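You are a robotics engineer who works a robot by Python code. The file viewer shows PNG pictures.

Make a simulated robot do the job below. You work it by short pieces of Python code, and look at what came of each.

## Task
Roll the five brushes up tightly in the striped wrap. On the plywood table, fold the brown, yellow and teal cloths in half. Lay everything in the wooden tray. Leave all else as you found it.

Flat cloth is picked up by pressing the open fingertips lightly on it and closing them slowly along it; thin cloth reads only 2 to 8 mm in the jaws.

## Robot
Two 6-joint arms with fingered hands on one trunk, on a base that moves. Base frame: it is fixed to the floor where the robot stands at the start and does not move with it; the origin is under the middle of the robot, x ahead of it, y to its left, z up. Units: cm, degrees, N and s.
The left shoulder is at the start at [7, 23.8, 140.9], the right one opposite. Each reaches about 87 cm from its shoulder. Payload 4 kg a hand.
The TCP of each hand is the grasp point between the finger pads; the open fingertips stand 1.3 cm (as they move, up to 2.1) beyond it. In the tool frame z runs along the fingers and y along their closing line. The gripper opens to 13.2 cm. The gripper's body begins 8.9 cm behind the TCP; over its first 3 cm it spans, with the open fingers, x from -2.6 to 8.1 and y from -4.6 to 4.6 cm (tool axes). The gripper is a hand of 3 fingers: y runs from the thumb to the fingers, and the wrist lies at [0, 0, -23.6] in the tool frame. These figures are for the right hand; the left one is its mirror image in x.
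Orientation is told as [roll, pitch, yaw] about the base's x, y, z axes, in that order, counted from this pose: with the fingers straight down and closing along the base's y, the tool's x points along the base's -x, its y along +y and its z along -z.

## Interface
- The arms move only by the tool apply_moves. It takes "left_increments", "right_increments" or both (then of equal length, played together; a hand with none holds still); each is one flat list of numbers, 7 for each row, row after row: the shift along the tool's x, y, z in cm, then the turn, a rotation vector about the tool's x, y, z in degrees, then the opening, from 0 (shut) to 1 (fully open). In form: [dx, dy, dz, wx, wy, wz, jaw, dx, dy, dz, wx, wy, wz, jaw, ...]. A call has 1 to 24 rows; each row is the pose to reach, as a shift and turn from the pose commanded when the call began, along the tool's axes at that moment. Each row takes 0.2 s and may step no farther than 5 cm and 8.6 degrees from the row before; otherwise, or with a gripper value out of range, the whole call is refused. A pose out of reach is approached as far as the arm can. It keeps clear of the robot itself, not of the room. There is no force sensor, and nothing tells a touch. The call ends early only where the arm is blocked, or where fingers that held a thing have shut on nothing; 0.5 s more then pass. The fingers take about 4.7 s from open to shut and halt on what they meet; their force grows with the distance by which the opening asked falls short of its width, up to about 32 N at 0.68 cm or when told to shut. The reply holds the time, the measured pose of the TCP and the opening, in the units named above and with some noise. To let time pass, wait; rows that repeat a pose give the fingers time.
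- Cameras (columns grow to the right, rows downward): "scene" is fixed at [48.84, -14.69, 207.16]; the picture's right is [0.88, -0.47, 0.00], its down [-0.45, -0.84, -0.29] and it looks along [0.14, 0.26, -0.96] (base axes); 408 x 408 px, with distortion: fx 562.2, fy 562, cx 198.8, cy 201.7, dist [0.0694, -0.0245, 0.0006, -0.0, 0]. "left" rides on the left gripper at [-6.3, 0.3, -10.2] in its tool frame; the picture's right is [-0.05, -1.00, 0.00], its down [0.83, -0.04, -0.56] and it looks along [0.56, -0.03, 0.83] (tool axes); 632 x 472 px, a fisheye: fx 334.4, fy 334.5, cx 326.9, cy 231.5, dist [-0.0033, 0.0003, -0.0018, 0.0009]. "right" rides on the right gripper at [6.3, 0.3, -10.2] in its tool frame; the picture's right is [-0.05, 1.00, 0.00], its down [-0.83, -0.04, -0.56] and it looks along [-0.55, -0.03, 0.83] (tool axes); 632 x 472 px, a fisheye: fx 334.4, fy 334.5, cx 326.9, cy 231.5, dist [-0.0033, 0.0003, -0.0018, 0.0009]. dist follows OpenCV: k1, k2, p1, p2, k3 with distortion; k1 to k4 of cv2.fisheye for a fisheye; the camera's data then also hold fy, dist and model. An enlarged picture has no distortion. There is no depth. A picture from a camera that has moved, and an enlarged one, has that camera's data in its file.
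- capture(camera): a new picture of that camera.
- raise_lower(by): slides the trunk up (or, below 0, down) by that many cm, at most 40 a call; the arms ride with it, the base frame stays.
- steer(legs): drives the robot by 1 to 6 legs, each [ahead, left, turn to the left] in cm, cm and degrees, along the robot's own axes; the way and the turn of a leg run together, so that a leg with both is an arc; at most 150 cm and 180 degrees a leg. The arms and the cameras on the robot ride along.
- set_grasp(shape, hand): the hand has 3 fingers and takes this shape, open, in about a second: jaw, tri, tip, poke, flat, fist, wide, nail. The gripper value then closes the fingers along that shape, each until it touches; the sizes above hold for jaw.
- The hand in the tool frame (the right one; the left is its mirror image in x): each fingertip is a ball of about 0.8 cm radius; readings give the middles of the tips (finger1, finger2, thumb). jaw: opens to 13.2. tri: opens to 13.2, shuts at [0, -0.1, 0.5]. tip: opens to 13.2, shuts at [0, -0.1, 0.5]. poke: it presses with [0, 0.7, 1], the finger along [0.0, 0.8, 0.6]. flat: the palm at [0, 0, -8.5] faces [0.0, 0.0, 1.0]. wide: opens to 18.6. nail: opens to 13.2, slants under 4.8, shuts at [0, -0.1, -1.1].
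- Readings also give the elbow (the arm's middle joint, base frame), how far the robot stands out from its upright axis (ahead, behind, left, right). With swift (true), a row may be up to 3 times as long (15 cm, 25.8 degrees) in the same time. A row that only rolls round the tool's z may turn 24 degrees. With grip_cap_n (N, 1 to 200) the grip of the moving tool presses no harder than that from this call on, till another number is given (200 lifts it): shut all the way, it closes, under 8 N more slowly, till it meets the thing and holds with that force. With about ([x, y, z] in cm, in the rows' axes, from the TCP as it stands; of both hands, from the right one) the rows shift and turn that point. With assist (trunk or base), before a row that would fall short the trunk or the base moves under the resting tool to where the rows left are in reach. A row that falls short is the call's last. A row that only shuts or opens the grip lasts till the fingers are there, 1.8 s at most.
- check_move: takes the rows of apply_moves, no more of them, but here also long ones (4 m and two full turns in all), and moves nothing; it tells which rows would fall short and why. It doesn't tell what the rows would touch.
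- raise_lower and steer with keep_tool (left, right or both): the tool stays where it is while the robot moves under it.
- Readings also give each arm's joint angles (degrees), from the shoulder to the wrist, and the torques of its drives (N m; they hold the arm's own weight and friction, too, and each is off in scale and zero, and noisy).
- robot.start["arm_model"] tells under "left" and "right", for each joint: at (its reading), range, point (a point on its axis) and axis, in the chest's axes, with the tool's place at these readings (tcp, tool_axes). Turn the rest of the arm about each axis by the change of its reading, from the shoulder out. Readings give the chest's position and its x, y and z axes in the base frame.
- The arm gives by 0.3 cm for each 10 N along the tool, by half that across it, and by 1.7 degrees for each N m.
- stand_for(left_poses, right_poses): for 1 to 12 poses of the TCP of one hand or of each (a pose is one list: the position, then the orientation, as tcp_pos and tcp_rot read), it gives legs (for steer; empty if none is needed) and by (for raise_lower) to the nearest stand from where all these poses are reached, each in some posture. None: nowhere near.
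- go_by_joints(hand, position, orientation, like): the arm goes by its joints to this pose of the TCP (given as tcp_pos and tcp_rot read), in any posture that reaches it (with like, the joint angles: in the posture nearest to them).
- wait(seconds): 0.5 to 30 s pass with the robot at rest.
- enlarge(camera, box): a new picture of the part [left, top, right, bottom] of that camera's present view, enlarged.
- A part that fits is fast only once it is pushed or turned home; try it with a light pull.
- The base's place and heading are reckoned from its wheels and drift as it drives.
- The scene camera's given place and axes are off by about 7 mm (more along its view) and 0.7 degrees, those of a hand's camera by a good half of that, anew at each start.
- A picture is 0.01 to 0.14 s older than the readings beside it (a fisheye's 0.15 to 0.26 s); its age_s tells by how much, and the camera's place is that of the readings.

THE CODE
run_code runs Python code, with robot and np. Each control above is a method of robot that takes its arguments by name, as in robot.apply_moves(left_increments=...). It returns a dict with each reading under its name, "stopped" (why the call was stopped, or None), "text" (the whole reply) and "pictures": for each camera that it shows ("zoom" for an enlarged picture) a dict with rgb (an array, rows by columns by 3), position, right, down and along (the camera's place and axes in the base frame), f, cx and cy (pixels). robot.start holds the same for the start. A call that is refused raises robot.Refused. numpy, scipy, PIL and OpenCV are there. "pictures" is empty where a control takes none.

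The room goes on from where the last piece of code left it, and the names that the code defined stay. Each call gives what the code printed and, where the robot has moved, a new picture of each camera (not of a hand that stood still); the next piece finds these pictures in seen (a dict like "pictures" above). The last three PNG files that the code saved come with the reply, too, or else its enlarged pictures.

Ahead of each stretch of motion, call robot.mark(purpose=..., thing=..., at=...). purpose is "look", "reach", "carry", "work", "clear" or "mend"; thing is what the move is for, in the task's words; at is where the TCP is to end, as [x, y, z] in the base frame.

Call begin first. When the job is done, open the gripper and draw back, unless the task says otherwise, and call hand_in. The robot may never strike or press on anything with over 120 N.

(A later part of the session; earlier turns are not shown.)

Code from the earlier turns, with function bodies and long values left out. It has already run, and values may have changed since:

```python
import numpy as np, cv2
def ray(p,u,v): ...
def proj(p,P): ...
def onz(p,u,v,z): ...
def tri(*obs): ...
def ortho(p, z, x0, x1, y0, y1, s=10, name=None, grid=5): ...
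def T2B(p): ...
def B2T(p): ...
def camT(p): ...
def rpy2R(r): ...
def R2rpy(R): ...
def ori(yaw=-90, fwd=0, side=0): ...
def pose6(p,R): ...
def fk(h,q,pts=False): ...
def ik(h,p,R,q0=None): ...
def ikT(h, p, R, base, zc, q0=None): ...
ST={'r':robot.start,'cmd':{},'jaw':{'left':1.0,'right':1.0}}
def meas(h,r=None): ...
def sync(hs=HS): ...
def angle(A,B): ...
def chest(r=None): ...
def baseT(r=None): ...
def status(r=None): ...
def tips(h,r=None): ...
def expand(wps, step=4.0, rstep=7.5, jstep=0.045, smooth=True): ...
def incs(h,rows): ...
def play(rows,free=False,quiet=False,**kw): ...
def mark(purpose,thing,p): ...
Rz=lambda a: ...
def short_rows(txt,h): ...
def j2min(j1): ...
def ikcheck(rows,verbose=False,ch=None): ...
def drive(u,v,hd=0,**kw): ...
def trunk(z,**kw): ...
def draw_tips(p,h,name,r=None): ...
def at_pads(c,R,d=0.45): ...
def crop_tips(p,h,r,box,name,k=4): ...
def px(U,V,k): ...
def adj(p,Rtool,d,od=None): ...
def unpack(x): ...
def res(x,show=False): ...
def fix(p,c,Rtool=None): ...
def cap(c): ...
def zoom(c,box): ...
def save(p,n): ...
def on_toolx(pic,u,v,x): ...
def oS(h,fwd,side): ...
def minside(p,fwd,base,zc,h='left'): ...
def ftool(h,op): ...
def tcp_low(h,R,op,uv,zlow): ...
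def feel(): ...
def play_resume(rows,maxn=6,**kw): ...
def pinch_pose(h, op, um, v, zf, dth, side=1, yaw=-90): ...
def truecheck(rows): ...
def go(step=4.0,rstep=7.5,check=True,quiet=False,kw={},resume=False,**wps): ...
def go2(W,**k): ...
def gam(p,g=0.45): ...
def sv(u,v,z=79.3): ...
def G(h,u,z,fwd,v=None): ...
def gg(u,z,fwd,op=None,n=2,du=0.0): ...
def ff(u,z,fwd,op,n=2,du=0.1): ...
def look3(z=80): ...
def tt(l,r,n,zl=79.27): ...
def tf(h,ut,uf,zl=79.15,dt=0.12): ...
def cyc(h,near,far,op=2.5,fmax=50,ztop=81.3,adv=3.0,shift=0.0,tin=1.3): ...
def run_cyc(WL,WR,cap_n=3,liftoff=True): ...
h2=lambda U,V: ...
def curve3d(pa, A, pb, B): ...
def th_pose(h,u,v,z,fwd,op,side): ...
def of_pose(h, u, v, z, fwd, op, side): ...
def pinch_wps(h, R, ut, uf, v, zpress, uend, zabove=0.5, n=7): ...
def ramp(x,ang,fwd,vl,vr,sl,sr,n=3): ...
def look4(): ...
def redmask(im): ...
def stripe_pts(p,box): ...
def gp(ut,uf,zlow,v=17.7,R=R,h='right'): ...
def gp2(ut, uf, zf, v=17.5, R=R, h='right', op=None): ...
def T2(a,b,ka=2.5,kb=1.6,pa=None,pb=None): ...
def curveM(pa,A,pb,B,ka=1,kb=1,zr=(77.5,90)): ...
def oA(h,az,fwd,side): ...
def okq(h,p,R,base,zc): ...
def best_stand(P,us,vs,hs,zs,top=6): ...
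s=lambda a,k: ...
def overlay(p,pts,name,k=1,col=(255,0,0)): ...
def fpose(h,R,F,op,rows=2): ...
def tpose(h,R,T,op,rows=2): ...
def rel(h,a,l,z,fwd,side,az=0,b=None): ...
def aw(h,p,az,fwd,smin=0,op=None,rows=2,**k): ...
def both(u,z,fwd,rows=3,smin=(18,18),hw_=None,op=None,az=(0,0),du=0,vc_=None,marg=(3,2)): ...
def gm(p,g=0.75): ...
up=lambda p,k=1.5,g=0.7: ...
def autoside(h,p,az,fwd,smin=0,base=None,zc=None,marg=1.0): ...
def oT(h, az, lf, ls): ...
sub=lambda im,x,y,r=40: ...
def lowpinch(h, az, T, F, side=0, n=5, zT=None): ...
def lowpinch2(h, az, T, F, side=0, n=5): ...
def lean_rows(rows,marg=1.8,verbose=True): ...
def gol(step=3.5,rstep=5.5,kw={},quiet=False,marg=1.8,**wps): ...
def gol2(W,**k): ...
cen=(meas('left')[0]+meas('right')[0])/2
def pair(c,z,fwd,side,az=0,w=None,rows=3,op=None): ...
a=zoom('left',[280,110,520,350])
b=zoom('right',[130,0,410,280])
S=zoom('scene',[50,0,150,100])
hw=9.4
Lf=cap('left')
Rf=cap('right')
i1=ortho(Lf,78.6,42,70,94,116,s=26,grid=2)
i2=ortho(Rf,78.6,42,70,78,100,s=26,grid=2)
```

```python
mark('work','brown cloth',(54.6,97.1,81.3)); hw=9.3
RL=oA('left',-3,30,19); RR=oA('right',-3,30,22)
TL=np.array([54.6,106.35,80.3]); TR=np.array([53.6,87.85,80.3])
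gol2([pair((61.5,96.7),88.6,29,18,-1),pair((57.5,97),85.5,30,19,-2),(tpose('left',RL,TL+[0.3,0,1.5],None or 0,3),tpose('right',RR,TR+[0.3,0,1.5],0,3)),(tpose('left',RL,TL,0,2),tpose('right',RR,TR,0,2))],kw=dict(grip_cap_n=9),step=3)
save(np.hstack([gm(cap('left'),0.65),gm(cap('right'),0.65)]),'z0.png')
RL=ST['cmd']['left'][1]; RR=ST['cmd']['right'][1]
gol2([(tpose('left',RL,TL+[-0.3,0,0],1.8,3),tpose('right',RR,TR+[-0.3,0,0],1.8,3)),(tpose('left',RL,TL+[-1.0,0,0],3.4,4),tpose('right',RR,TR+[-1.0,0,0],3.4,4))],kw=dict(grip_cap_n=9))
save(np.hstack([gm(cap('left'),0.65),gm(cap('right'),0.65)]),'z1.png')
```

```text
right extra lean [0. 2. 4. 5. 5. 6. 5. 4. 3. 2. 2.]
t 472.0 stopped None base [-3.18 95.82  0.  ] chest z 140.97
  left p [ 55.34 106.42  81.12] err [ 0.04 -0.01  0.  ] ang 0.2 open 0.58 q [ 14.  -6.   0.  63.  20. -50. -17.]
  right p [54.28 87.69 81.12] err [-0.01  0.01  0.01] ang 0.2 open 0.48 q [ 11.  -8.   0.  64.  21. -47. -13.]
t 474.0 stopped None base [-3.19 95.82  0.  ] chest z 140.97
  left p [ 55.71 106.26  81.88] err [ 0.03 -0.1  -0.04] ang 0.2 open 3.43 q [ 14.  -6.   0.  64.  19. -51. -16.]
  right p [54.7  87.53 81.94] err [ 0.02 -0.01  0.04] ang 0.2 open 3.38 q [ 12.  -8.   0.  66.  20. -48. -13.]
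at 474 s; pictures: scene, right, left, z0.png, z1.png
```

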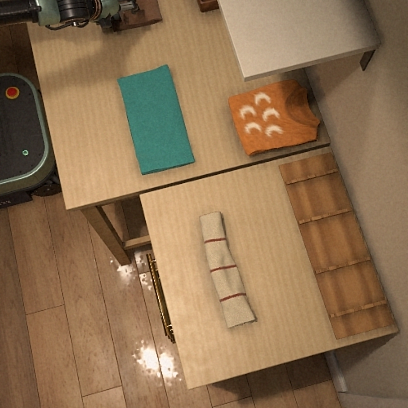

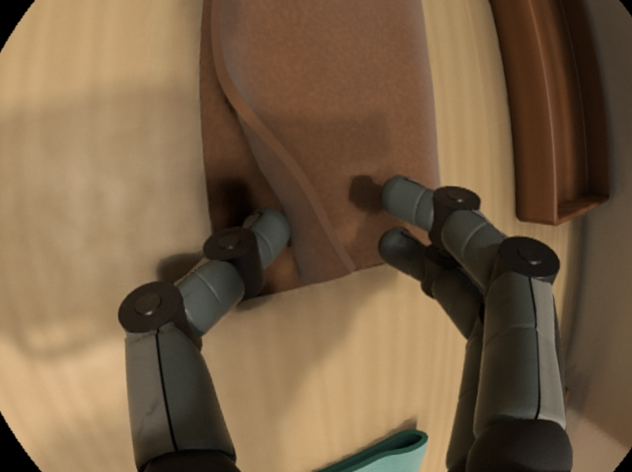

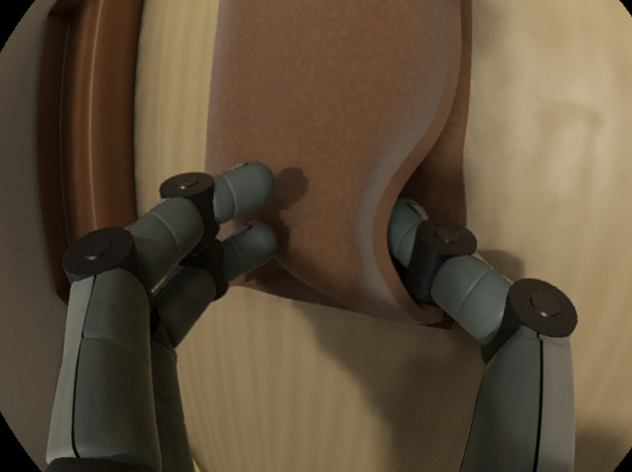

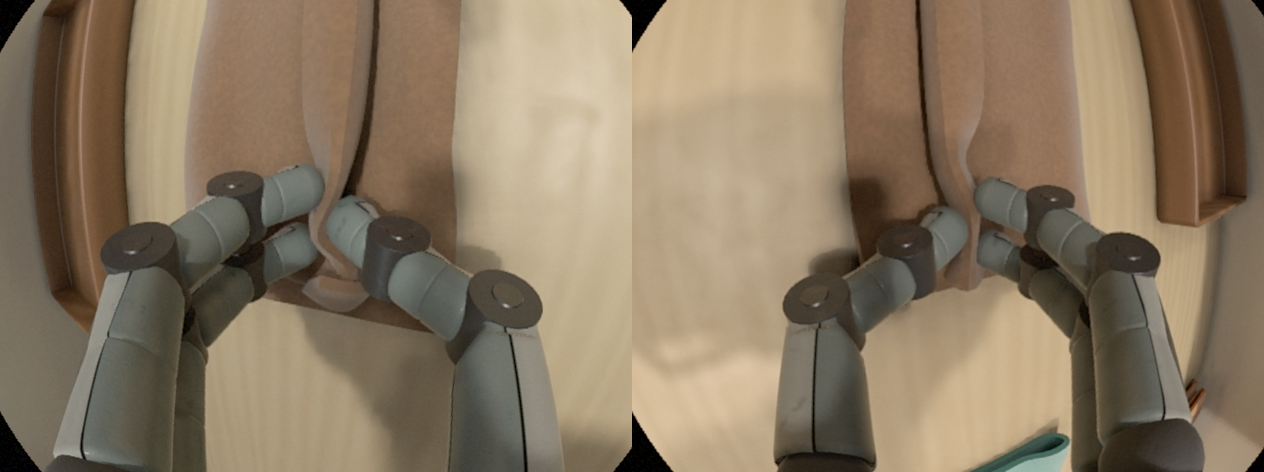

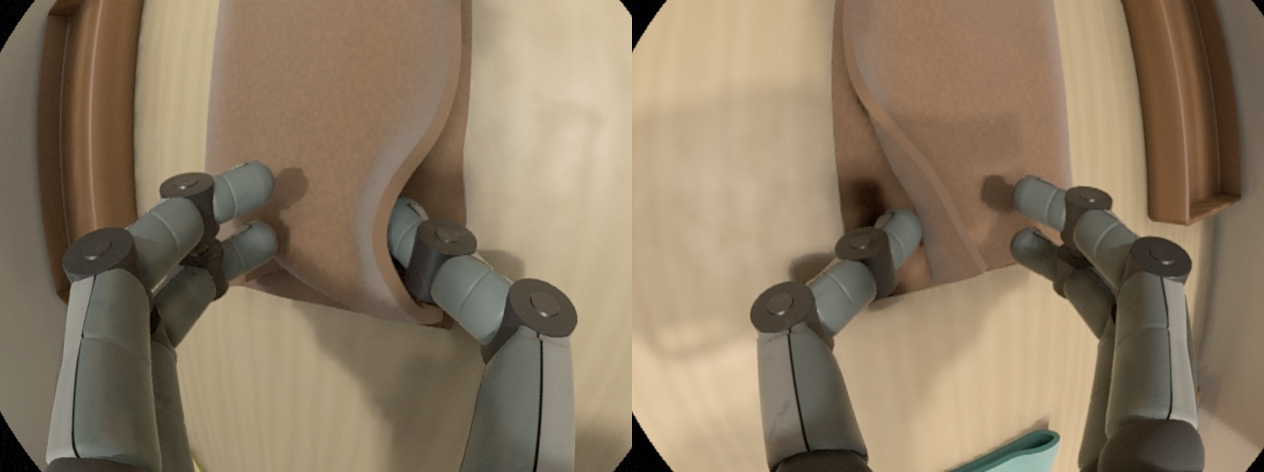

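```python
mark('clear','brown cloth',(48,97,85))
Rs=oA('right',-3,11,21)
def ofp(h,R,F,op,rows):
    f=ftool(h,op)@R.T; o=f[:2][np.argmin(f[:2,2])]; return (np.array(F,float)-o,R,op,rows)
gol2([(tpose('left',RL,TL+[-2.4,0,0],3.4,3),ofp('right',Rs,(57.6,86.4,80.15),3.4,3)),
      (tpose('left',RL,TL+[-4.4,0,0],3.4,4),ofp('right',Rs,(54.0,86.5,80.3),3.4,4)),
      (tpose('left',RL,TL+[-5,1.5,1.5],3.4,4),ofp('right',oA('right',-3,11,24),(50.4,86.6,80.3),3.4,4)),
      (tpose('left',RL,TL+[-5,3,5],3.4,2),ofp('right',oA('right',-3,16,26),(50,85,84),3.4,2))],kw=dict(grip_cap_n=9))
Lf=cap('left'); Rf=cap('right'); i1=ortho(Lf,79,42,70,94,116,s=26,grid=2); i2=ortho(Rf,79,42,70,78,100,s=26,grid=2)
save(np.hstack([gm(i1,0.7),gm(i2,0.7)]),'o3.png')
```

```text
right extra lean [0. 0. 0. 0. 0. 0. 0. 1. 0. 0. 0. 0. 0. 0.]
t 477.3 stopped None base [-3.19 95.82  0.  ] chest z 140.97
  left p [ 51.71 109.28  86.93] err [ 0.03 -0.08  0.01] ang 0.2 open 3.43 q [  4.  -3.   0.  86.  20. -63. -13.]
  right p [47.32 85.93 84.29] err [-0.05 -0.05  0.01] ang 0.2 open 3.38 q [  5.  -6.   0.  82.  21. -71.  -5.]
at 477 s; pictures: scene, right, left, o3.png
```

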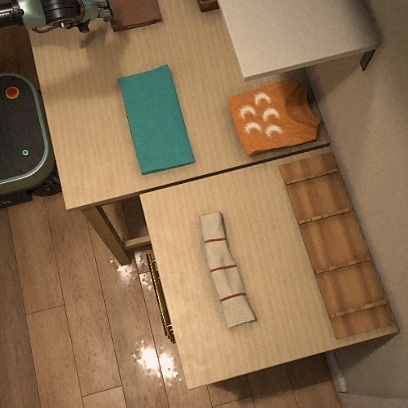

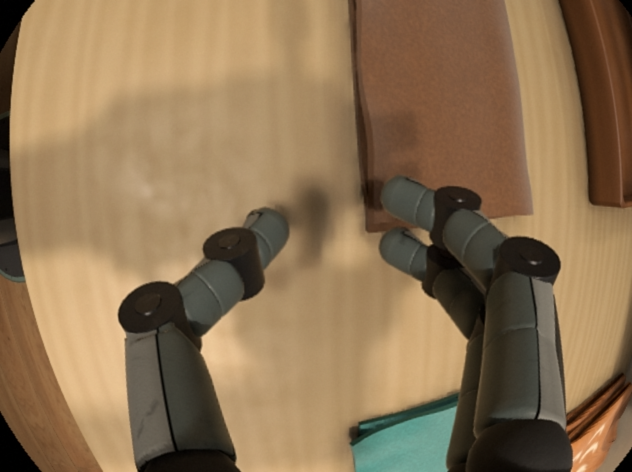

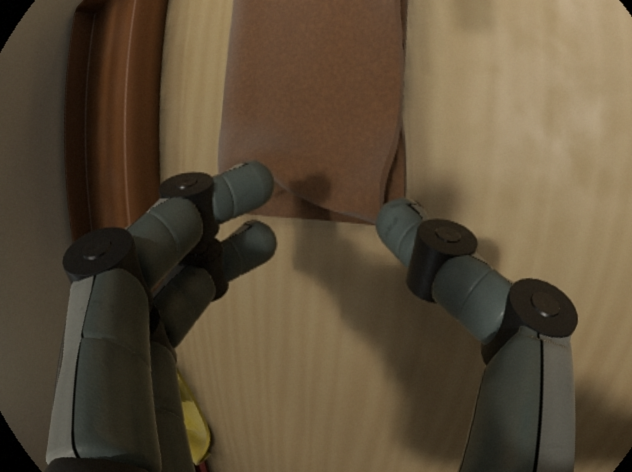

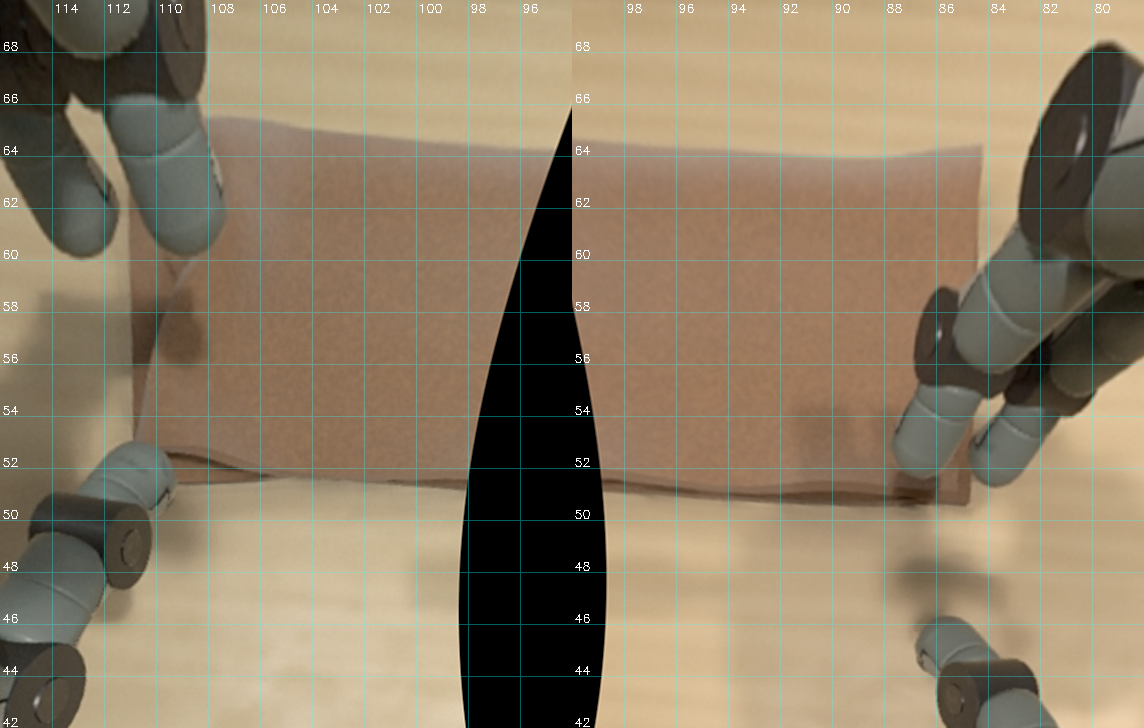

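```python
mark('reach','yellow cloth',(64,126,93))
drive(3,119,0); b_=tuple(baseT())
gol2([(((63,137,94),oA('left',0,35,22),3.4,4),((63,117,94),oA('right',0,35,36),3.4,4))])
save(np.hstack([gm(cap('left'),0.65),gm(cap('right'),0.65)]),'z1.png')
```

```text
t 479.7 stopped None base [  2.75 119.     0.  ] chest z 140.97
  left p [ 57.97 132.81  86.91] err [0. 0. 0.] ang 0.0 open 3.43 q [  4.  -3.   0.  86.  20. -63. -13.]
  right p [ 53.61 109.48  84.28] err [0. 0. 0.] ang 0.0 open 3.38 q [  5.  -6.   0.  82.  21. -71.  -5.]
right extra lean [1. 2. 4. 6. 7.]
t 481.2 stopped None base [  2.75 118.99   0.  ] chest z 140.97
  left p [ 62.96 137.    94.05] err [-0.04  0.    0.05] ang 0.2 open 3.43 q [ 10.   5.   0.  89.  29. -66. -10.]
  right p [ 62.98 116.97  94.03] err [-0.02 -0.03  0.03] ang 0.2 open 3.38 q [ 13.  -8.   0.  77.  40. -61. -21.]
at 481 s; pictures: scene, right, left, z1.png
```

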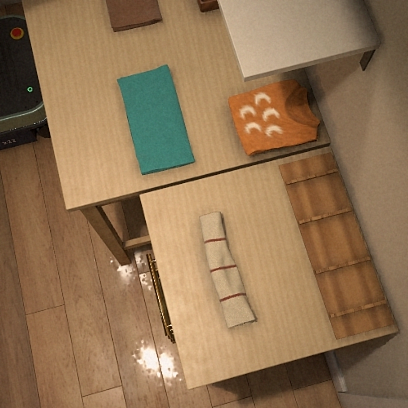

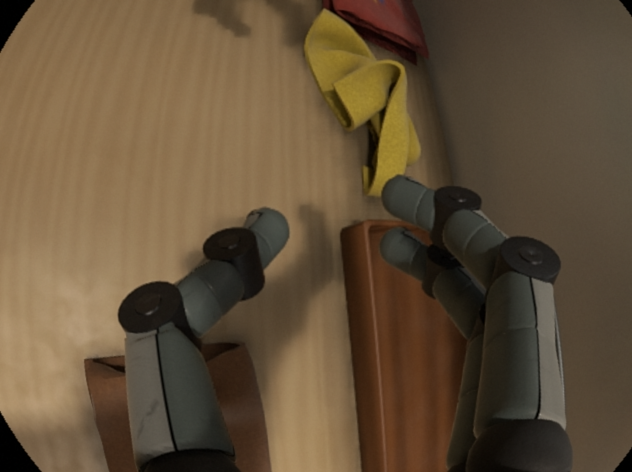

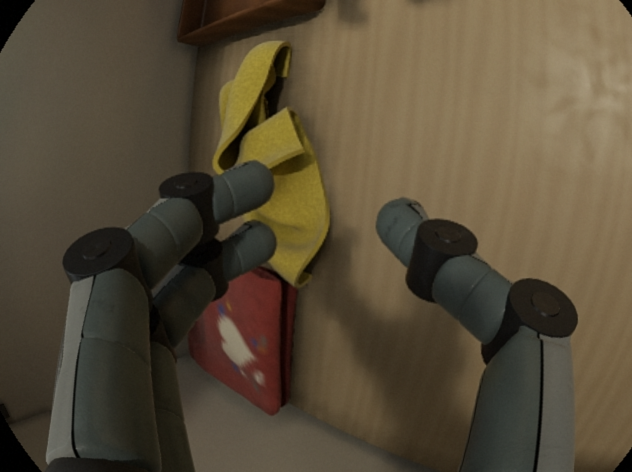

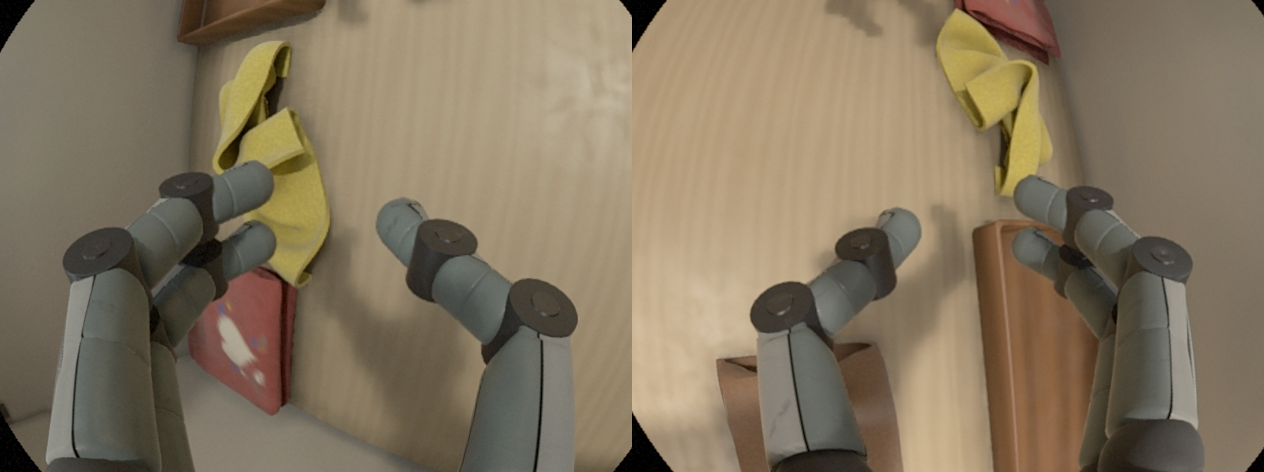

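```python
YL=zoom('left',[140,30,410,300]); YR=zoom('right',[270,0,470,200])
save(up(YL,1.6,0.65),'a.png'); save(up(YR,1.6,0.65),'b.png'); Lf=cap('left')
print('wall',[onz(Lf,x,y,78.25).round(1) for x,y in [(300,408),(380,450),(192,360)]])
c=zoom('right',[70,300,290,472]); save(up(c,1.2,0.6),'c.png')
```

```text
wall [array([ 76.3, 163.1,  78.2]), array([ 65.4, 163.9,  78.2]), array([ 99.1, 166.6,  78.2])]
at 481 s; pictures: a.png, b.png, c.png
```

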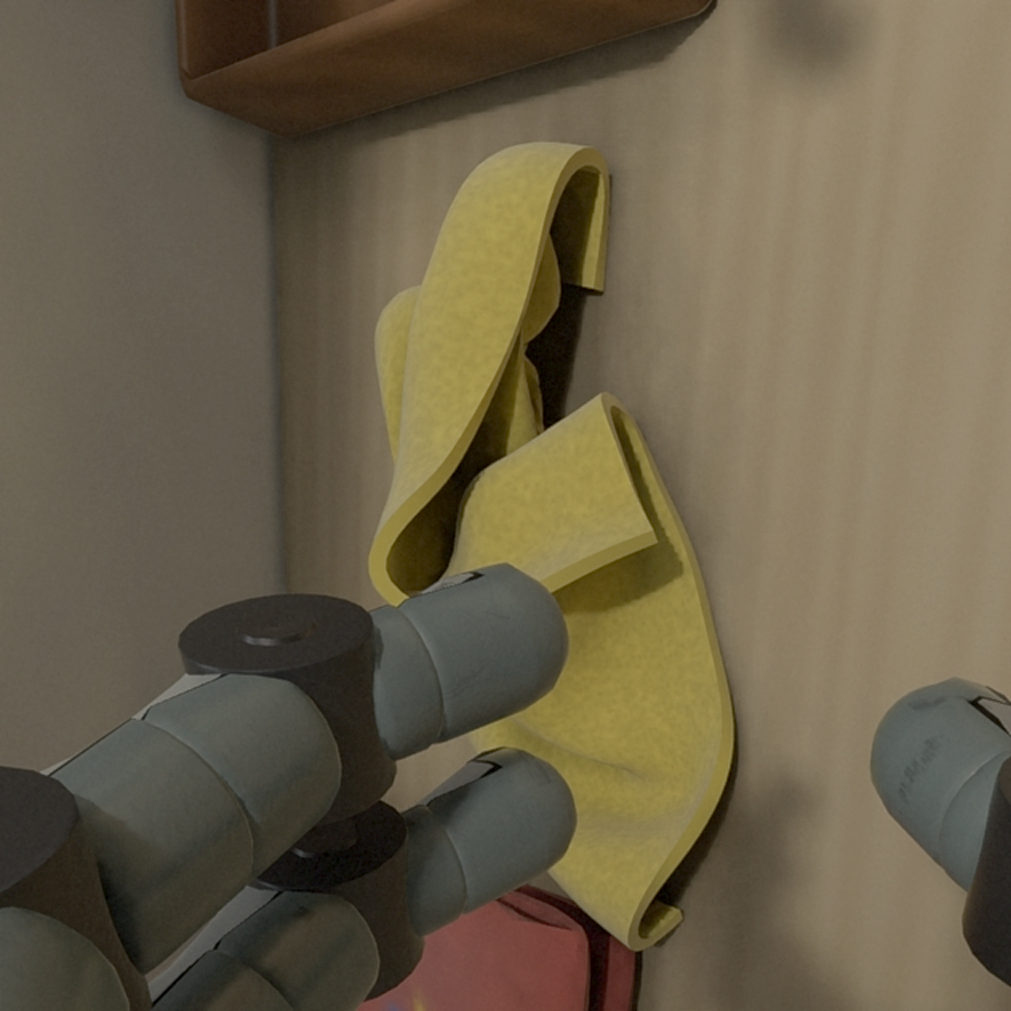

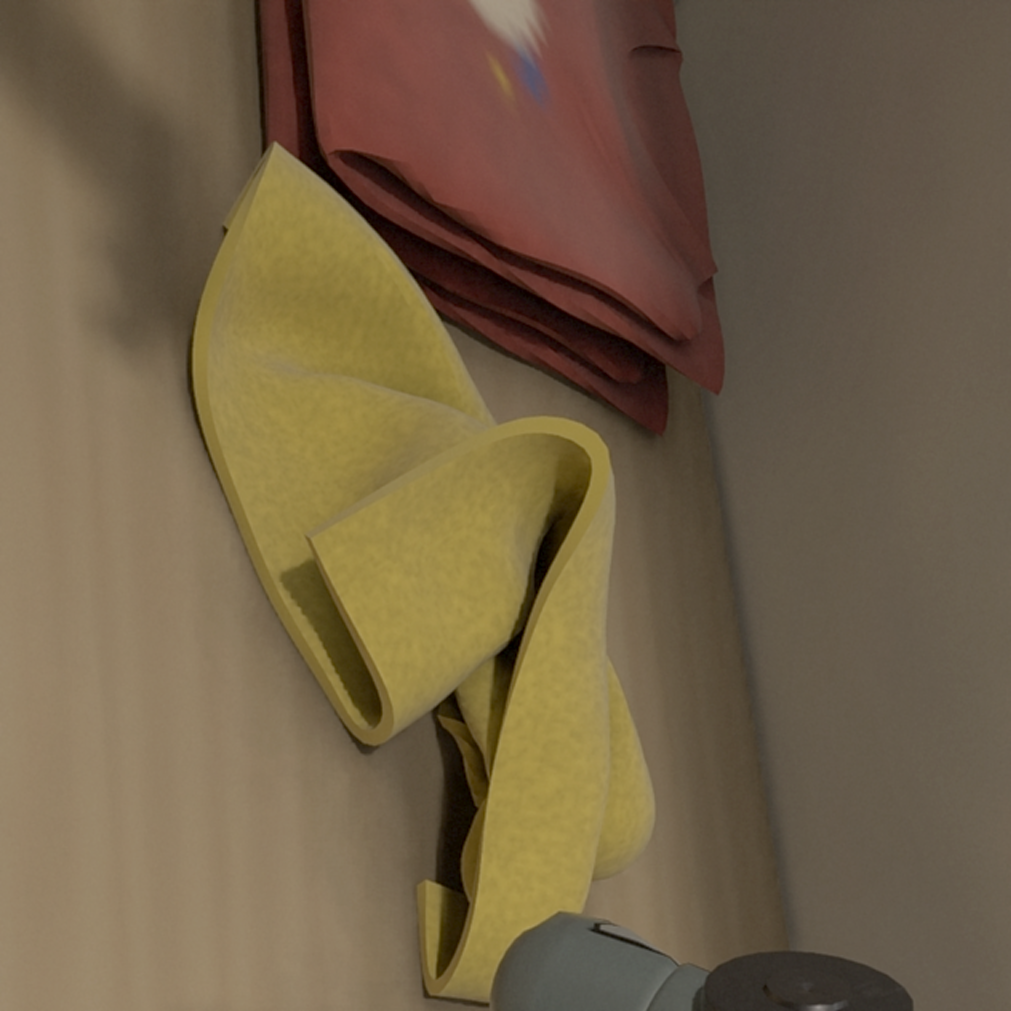

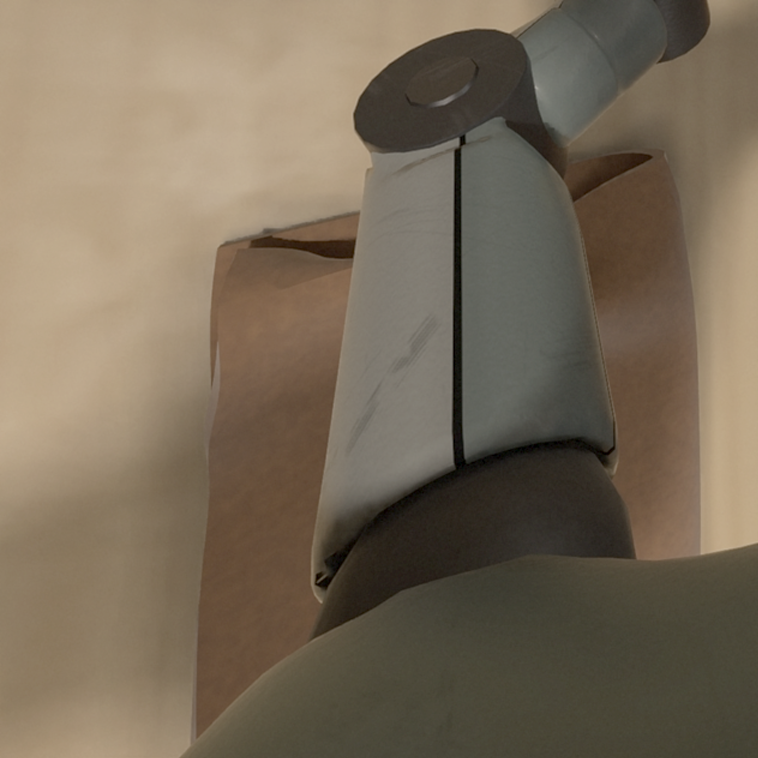

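```python
k=1.6
print('Y1',T2((657,542),(308,537),k,k,YL,YR)); print('Y2',T2((603,291),(425,882),k,k,YL,YR)); print('Y3',T2((682,912),(223,229),k,k,YL,YR))
E1=curveM(YR,[(308,537),(370,497),(440,455),(500,428),(545,420),(590,433),(605,470),(585,525),(545,590),(520,660),(497,750),(480,850),(468,930),(445,985),(425,960),(422,882)],YL,[(657,535),(600,555),(545,582),(470,610),(420,612),(385,600),(372,560),(385,520),(440,465),(490,390),(525,310),(548,220),(570,160),(595,150),(608,175),(603,291)],k,k,zr=(77.5,92))
print(E1); print('len',np.linalg.norm(np.diff(E1[:,:3],axis=0),axis=1).sum())
E2=curveM(YR,[(308,537),(345,610),(385,690),(385,735),(360,738),(310,660),(260,570),(215,455),(195,360),(210,275),(240,205),(275,145)],YL,[(657,542),(635,480),(612,420),(603,395),(625,402),(660,480),(700,580),(725,680),(733,745),(715,815),(670,875),(635,935),(645,950),(682,915)],k,k,zr=(77.5,92))
print(E2); print('len',np.linalg.norm(np.diff(E2[:,:3],axis=0),axis=1).sum())
print('red corner',onz(YR,*s((263,140),k),78.3).round(1),onz(YR,*s((662,432),k),78.3).round(1)); print('tray',onz(YL,*s((715,5),k),78.25).round(1),onz(YL,*s((285,137),k),78.25).round(1))
```

```text
Y1 (array([ 73.9 , 134.12,  81.35]), [0.05, 0.05])
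Y2 (array([ 78.7 , 126.56,  78.43]), [0.05, 0.05])
Y3 (array([ 74.44, 145.42,  78.69]), [0.13, 0.13])
[[ 73.69 133.94  81.54   2.53]
 [ 69.77 129.4   88.45   0.1 ]
 [ 70.98 130.15  89.12   0.16]
 [ 77.78 136.13  84.53   0.11]
 [ 78.76 136.23  85.14   0.13]
 [ 79.95 136.01  85.49   0.18]
 [ 80.9  135.58  85.03   0.14]
 [ 83.15 136.34  82.32   0.12]
 [ 84.71 136.52  79.16   0.29]
 [ 78.41 130.6   83.49   0.2 ]
 [ 78.19 128.61  82.47   0.19]
 [ 77.62 126.06  81.95   0.17]
 [ 77.6  124.2   81.13   0.2 ]
 [ 78.03 123.22  79.51   0.22]
 [ 77.47 123.89  79.48   2.06]
 [ 75.44 124.96  82.06   0.19]]
len 54.44694705412126
[[ 72.68 132.88  82.82   0.39]
 [ 75.   132.57  81.02   0.14]
 [ 76.16 130.7   80.81   0.15]
 [ 77.73 130.68  78.75   0.15]
 [ 77.2  130.72  78.28   0.23]
 [ 76.12 133.08  77.85   0.28]
 [ 74.93 135.68  77.62   0.23]
 [ 73.91 138.99  77.53   0.45]
 [ 72.11 139.62  79.77   2.46]
 [ 72.49 141.77  80.35   0.18]
 [ 74.54 145.69  79.27   0.2 ]
 [ 66.89 133.3   90.58   0.08]]
len 45.61934330899962
red corner [ 76.4 149.6  78.3] [ 93.3 145.4  78.3]
tray [ 74.9 119.7  78.2] [ 95.  119.2  78.2]
at 481 s; pictures: none, as the robot has not moved
```

```python
RYL=oA('left',140,-30,0); RYR=oA('right',12,35,25)
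print(RYL[:,2].round(2),RYR[:,2].round(2))
P=[('left',at_pads((76.1,133.6,82.0),RYL),RYL),('left',np.array([73.5,135.8,85.5]),RYL),('right',at_pads((79.2,124.9,81.5),RYR),RYR),('right',np.array([74,123.5,83.5]),RYR)]
print(best_stand(P,[8,10,12,14],[122,124,126,128],[-8,-4,0,4],[141,137,133],8))
```

```text
[ 0.38 -0.32 -0.87] [ 0.42  0.52 -0.74]
[(3.5, 8, 124, 4, 133), (1.8, 8, 126, 4, 133), (1.7, 8, 122, 4, 133), (1.2, 10, 124, 4, 133), (0.8, 14, 124, 4, 141), (0.8, 12, 124, 4, 137), (0.8, 10, 126, 4, 137), (0.5, 10, 126, 0, 133)]
at 481 s; pictures: none, as the robot has not moved
```

```python
RYL=oA('left',140,-31,-7); RYR=oA('right',12,35,28); print(RYL[:,2].round(2))
bb=(8.6,124,3)
P=[('left',at_pads((76.1,133.6,82.0),RYL),RYL),('left',np.array([73.5,135.8,85.5]),RYL),('right',at_pads((79.2,124.9,81.5),RYR),RYR),('right',np.array([74,123.5,83.5]),RYR)]
print([okq(h,p,R,bb,134)[:2] for h,p,R in P])
RYL2=oA('left',140,-31,7); print(RYL2[:,2].round(2),[okq('left',p,RYL2,bb,134)[:2] for h,p,R in P[:2]])
```

```text
[ 0.31 -0.42 -0.85]
[(np.float64(10.060140923730442), array([ 44.,  -7.,   0.,  31.,  24., -57., 129.])), (np.float64(8.573595073203803), array([ 33.,  -5.,   0.,  55.,  22., -71., 133.])), (-50.39892425924606, array([ 51.,  -7.,   0.,  11.,  44., -39., -43.])), (np.float64(4.292144390371496), array([ 27.,  -8.,   0.,  55.,  31., -57., -27.]))]
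[ 0.47 -0.24 -0.85] [(np.float64(1.7514343389603155), array([ 32., -12.,   0.,  50.,   4., -54., 141.])), (np.float64(-0.13170440323158594), array([ 25., -11.,   0.,  67.,   4., -64., 140.]))]
at 481 s; pictures: none, as the robot has not moved
```

```python
mark('reach','yellow cloth',(74,130,84))
drive(10.3,124,3); trunk(134); b_=tuple(baseT())
gol2([(((70,139,88),oA('left',70,5,28),3.0,4),((70,122.5,85.5),oA('right',8,35,33),3.0,4)),(((73.3,136.0,86.2),RYL,3.0,4),((73.5,123.3,83.6),RYR,3.0,4))],rstep=7)
YL2=zoom('left',[170,60,490,400]); YR2=zoom('right',[170,60,490,400]); save(np.hstack([gm(YL2,0.65),gm(YR2,0.65)]),'z1.png'); print(tips('left'),tips('right'))
```

```text
t 483.0 stopped None base [ 10.58 124.57   3.1 ] chest z 140.96
  left p [ 69.43 145.11  94.01] err [0. 0. 0.] ang 0.0 open 3.43 q [ 10.   5.   0.  89.  29. -66. -10.]
  right p [ 70.51 125.09  94.01] err [0. 0. 0.] ang 0.0 open 3.38 q [ 13.  -8.   0.  77.  40. -61. -21.]
t 484.4 stopped None base [ 10.56 124.55   3.1 ] chest z 133.95
  left p [ 69.38 145.06  87.13] err [0. 0. 0.] ang 0.0 open 3.43 q [ 10.   5.   0.  89.  29. -66. -10.]
  right p [ 70.44 125.05  87.11] err [0. 0. 0.] ang 0.0 open 3.38 q [ 13.  -8.   0.  77.  40. -61. -21.]
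left extra lean [ 0.  2.  3.  4.  6.  8.  9. 10. 12. 14. 15. 14. 13. 12. 10.  8.  7.  6.  4.  2.  1.  0.  0.]
t 489.4 stopped None base [ 10.56 124.55   3.1 ] chest z 133.96
  left p [ 73.37 135.96  86.06] err [ 0.07 -0.04 -0.14] ang 0.2 open 2.88 q [ 28.  -6.   0.  66.  21. -75. 135.]
  right p [ 73.58 123.23  83.53] err [ 0.08 -0.07 -0.07] ang 0.3 open 3.07 q [ 22.  -8.   0.  65.  29. -60. -26.]
[[ 72.79 137.89  84.21]
 [ 71.2  136.12  84.53]
 [ 75.19 134.42  86.99]] [[ 75.05 124.85  84.89]
 [ 76.12 122.95  83.97]
 [ 71.82 123.    81.94]]
at 489 s; pictures: scene, right, left, z1.png
```

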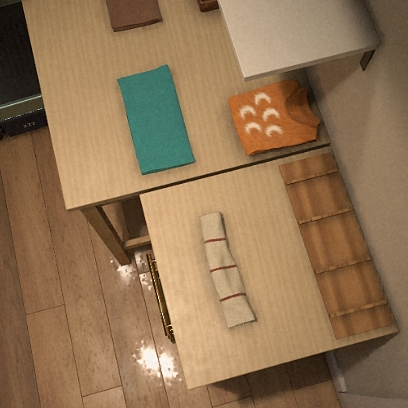

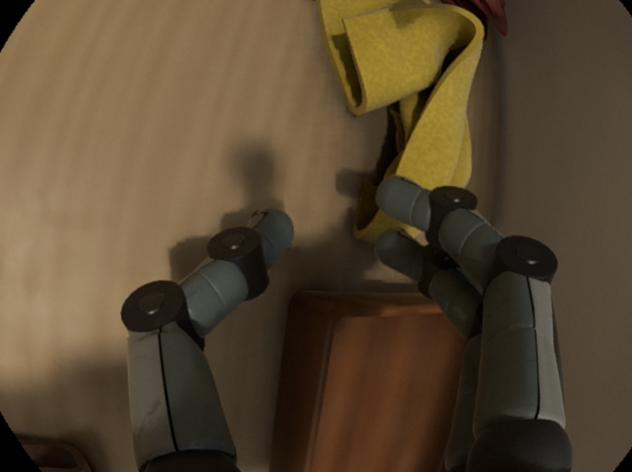

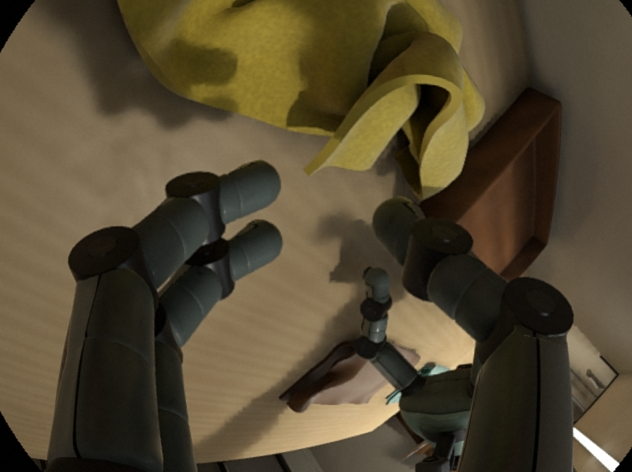

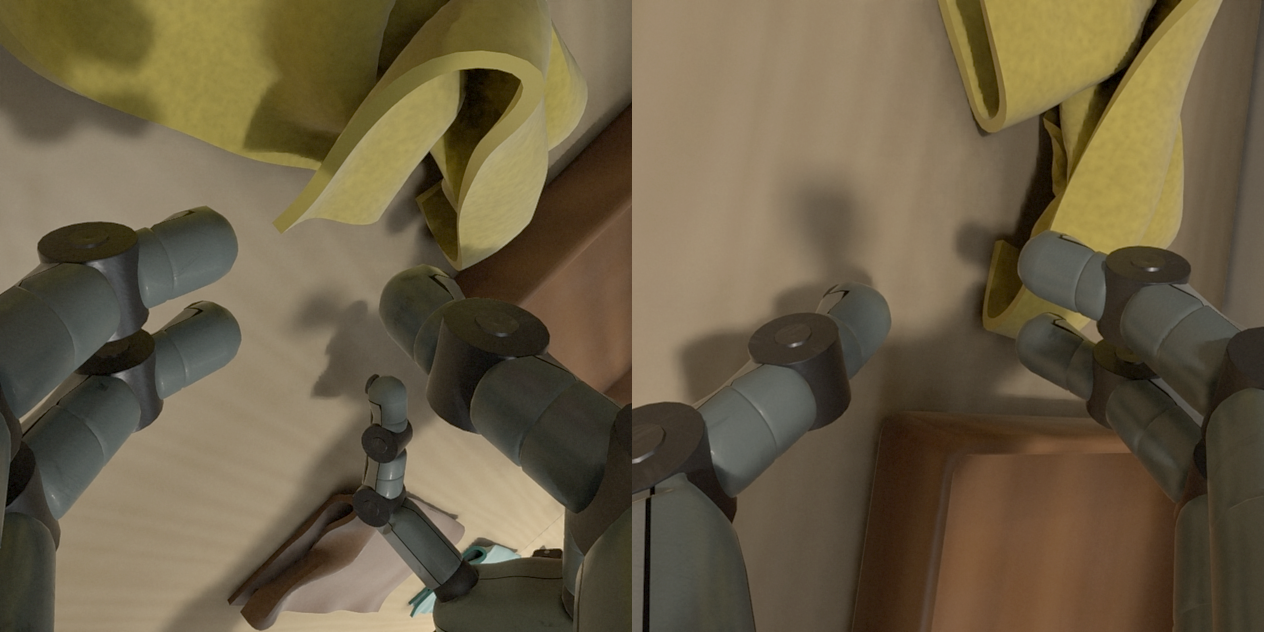

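```python
YR3=zoom('right',[300,0,520,250]); YL3=zoom('left',[280,30,500,250]); save(np.hstack([up(YL3,1.2,0.6),up(YR3,1.2,0.6)]),'z1.png')
print('Y1',tri((YL2,281,231),(YR,*s((308,537),1.6)),(YL,*s((657,542),1.6))))
print('Y2',tri((YL2,417,197),(YR2,364,240)))
print('edge',curveM(YL2,[(283,228),(320,185),(360,130),(400,85),(440,62)],YR,[(308,537),(370,497),(440,455),(500,428),(545,420),(590,433)],1,1.6,zr=(78,90)))
print('hood',curveM(YL2,[(540,85),(520,115),(480,160),(462,200),(458,240),(457,268)],YR,[(605,470),(585,525),(545,590),(520,660),(497,750),(480,850),(468,930),(445,985),(430,990)],1,1.6,zr=(78,90)))
c=zoom('left',[260,320,440,430]); save(up(c,1.2,0.6),'c.png')
```

```text
Y1 (array([ 73.85, 134.06,  81.46]), [0.08, 0.08, 0.07])
Y2 (array([ 78.97, 126.63,  78.06]), [0.01, 0.01])
edge [[ 73.99 134.15  81.63   0.21]
 [ 75.47 135.1   82.64   0.52]
 [ 76.92 135.98  83.36   0.31]
 [ 78.03 136.5   83.94   0.22]
 [ 78.77 136.59  84.49   0.18]]
hood [[ 80.18 134.87  85.45   0.41]
 [ 79.97 133.84  84.81   0.38]
 [ 79.3  132.11  83.51   0.16]
 [ 78.9  129.57  82.14   0.24]
 [ 78.5  126.36  80.98   0.13]
 [ 78.01 124.17  80.5    0.15]]
at 489 s; pictures: z1.png, c.png
```

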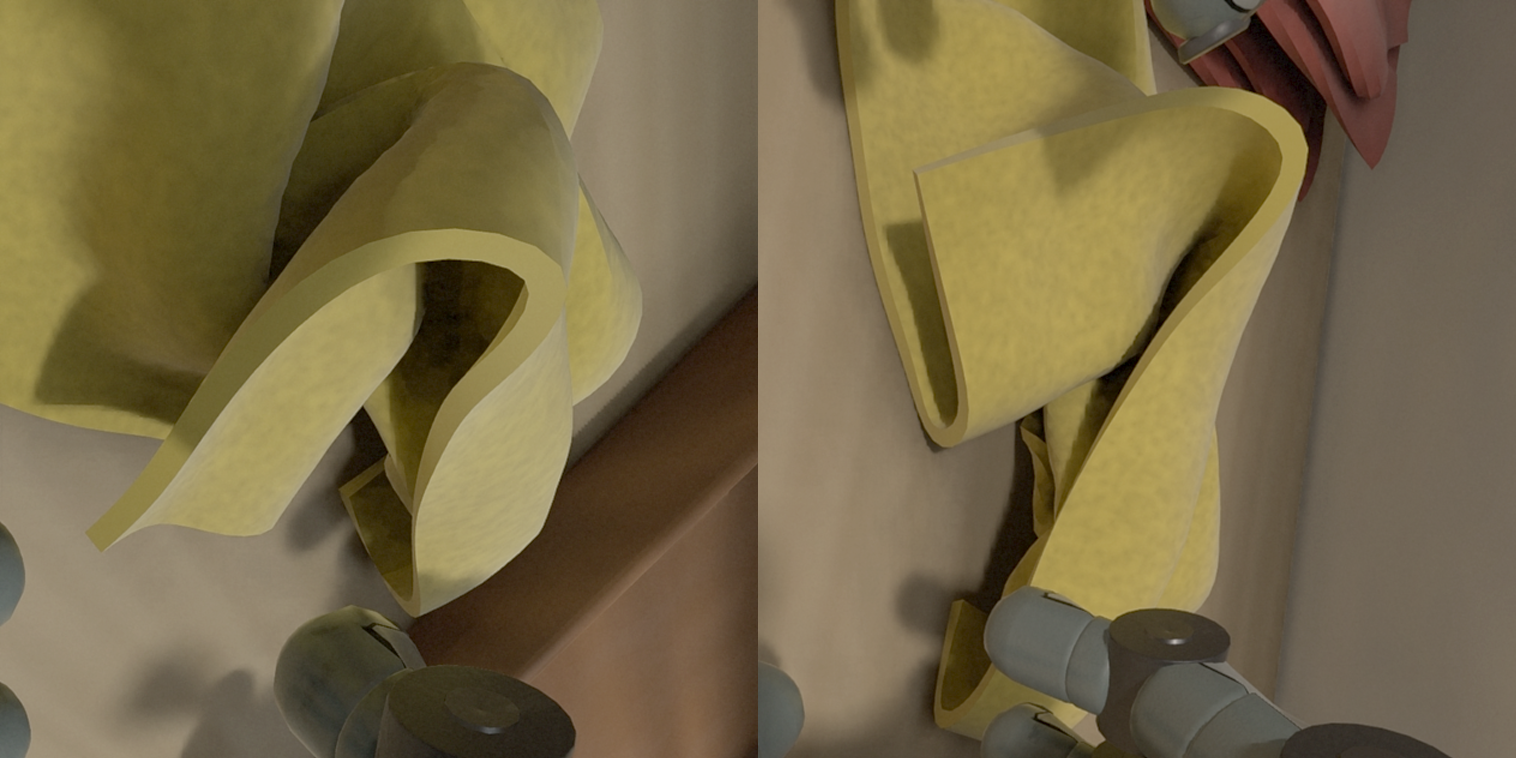

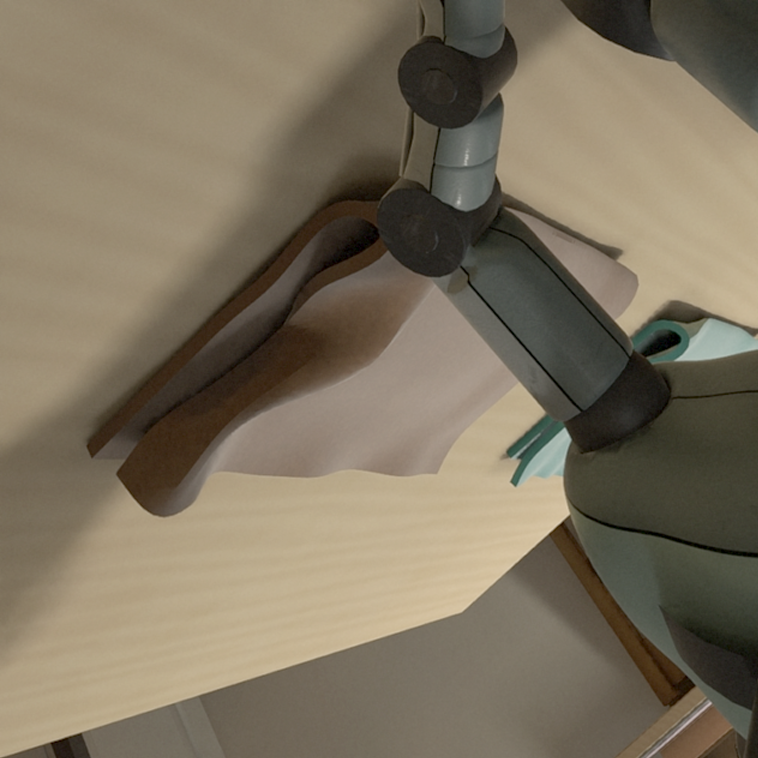

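```python
TL=np.array([76.85,132.8,82.75]); FR=np.array([81.0,125.8,82.4])
gol2([(tpose('left',RYL,TL+[-0.6,0.5,1.8],3.2,3),fpose('right',RYR,FR+[-1.5,-0.3,0.8],3.0,3)),(tpose('left',RYL,TL,3.2,3),fpose('right',RYR,FR,3.0,3))],marg=1.0)
save(np.hstack([gm(zoom('left',[220,90,450,320]),0.6),gm(zoom('right',[220,90,450,320]),0.6)]),'z1.png'); print(tips('left'),tips('right'))
```

```text
t 491.2 stopped None base [ 10.56 124.55   3.1 ] chest z 133.96
  left p [ 75.08 134.34  81.7 ] err [-0.   -0.   -0.08] ang 0.1 open 3.02 q [ 34.  -7.   0.  49.  22. -64. 132.]
  right p [ 79.07 125.    81.35] err [ 0.12 -0.1  -0.11] ang 0.2 open 3.07 q [ 40.  -8.   0.  32.  36. -46. -34.]
[[ 74.51 136.3   79.74]
 [ 72.85 134.53  80.1 ]
 [ 76.83 132.81  82.65]] [[ 80.55 126.62  82.71]
 [ 81.61 124.72  81.79]
 [ 77.31 124.78  79.76]]
at 491 s; pictures: scene, right, left, z1.png
```

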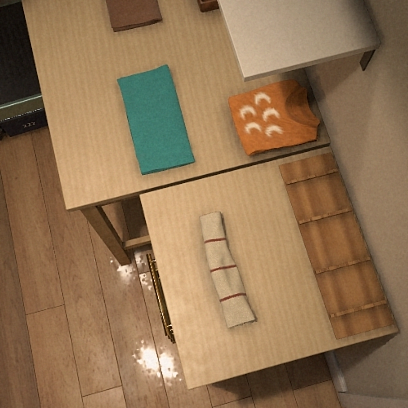

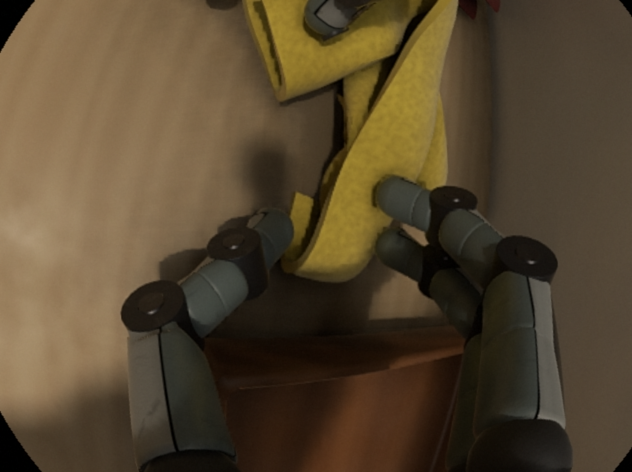

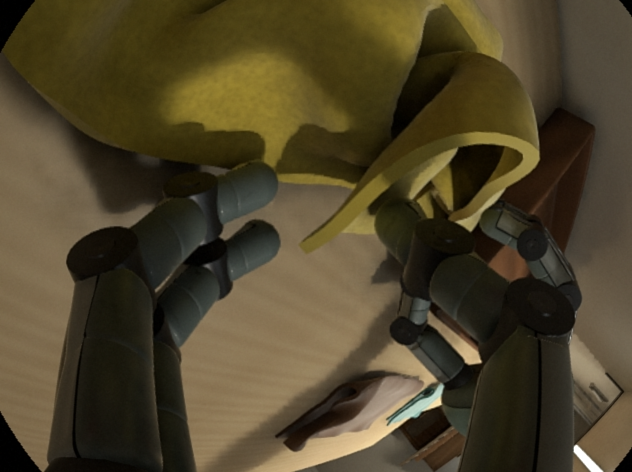

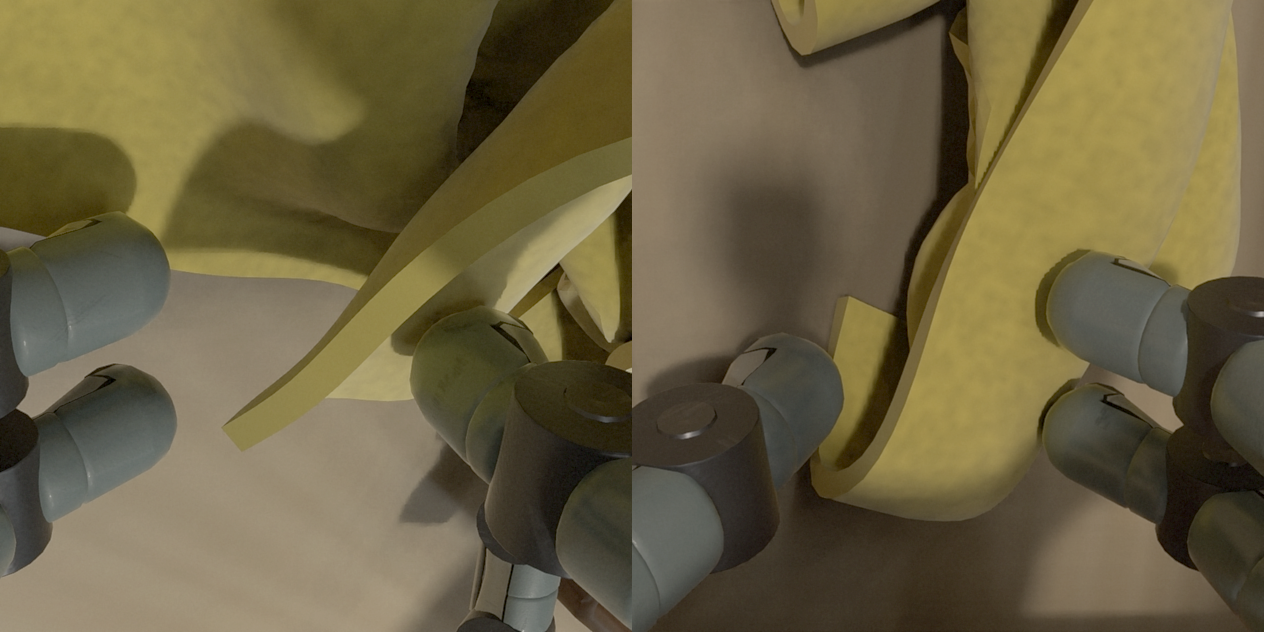

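```python
import inspect
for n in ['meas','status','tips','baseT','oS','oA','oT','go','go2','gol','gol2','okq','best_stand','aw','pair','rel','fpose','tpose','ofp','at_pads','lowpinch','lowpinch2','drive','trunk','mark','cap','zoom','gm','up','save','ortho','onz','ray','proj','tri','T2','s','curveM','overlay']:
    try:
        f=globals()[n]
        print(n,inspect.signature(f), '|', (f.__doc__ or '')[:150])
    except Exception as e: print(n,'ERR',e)
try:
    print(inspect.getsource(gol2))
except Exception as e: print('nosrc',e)
status()
print(ST.keys() if hasattr(ST,'keys') else ST)
```

```text
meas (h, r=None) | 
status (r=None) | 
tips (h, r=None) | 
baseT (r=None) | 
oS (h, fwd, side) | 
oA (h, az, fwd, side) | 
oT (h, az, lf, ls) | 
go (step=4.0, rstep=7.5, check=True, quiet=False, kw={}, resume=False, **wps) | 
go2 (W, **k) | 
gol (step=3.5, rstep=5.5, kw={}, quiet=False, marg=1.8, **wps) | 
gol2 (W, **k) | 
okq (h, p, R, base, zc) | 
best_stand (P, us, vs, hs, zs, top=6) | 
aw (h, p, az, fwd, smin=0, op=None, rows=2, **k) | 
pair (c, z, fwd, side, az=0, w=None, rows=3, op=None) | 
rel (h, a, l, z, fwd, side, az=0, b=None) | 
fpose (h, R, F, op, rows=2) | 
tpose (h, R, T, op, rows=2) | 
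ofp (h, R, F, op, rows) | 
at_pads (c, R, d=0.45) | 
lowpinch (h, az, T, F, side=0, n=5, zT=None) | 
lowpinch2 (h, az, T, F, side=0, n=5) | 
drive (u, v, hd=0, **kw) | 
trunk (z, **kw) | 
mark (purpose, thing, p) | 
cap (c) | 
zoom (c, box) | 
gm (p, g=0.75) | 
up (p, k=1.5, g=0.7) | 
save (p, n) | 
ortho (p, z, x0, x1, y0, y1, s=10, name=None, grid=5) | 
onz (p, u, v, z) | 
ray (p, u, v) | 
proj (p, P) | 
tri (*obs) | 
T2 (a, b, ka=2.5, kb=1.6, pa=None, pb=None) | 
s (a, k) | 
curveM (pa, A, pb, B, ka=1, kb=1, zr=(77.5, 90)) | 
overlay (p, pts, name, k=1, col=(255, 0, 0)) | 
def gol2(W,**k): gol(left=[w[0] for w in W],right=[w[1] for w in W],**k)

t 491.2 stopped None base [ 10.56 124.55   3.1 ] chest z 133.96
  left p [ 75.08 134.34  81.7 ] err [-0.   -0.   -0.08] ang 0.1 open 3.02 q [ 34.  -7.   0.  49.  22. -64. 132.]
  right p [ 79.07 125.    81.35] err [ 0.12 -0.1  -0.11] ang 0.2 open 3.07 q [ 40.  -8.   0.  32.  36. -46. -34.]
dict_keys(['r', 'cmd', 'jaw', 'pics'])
at 491 s; pictures: none, as the robot has not moved
```

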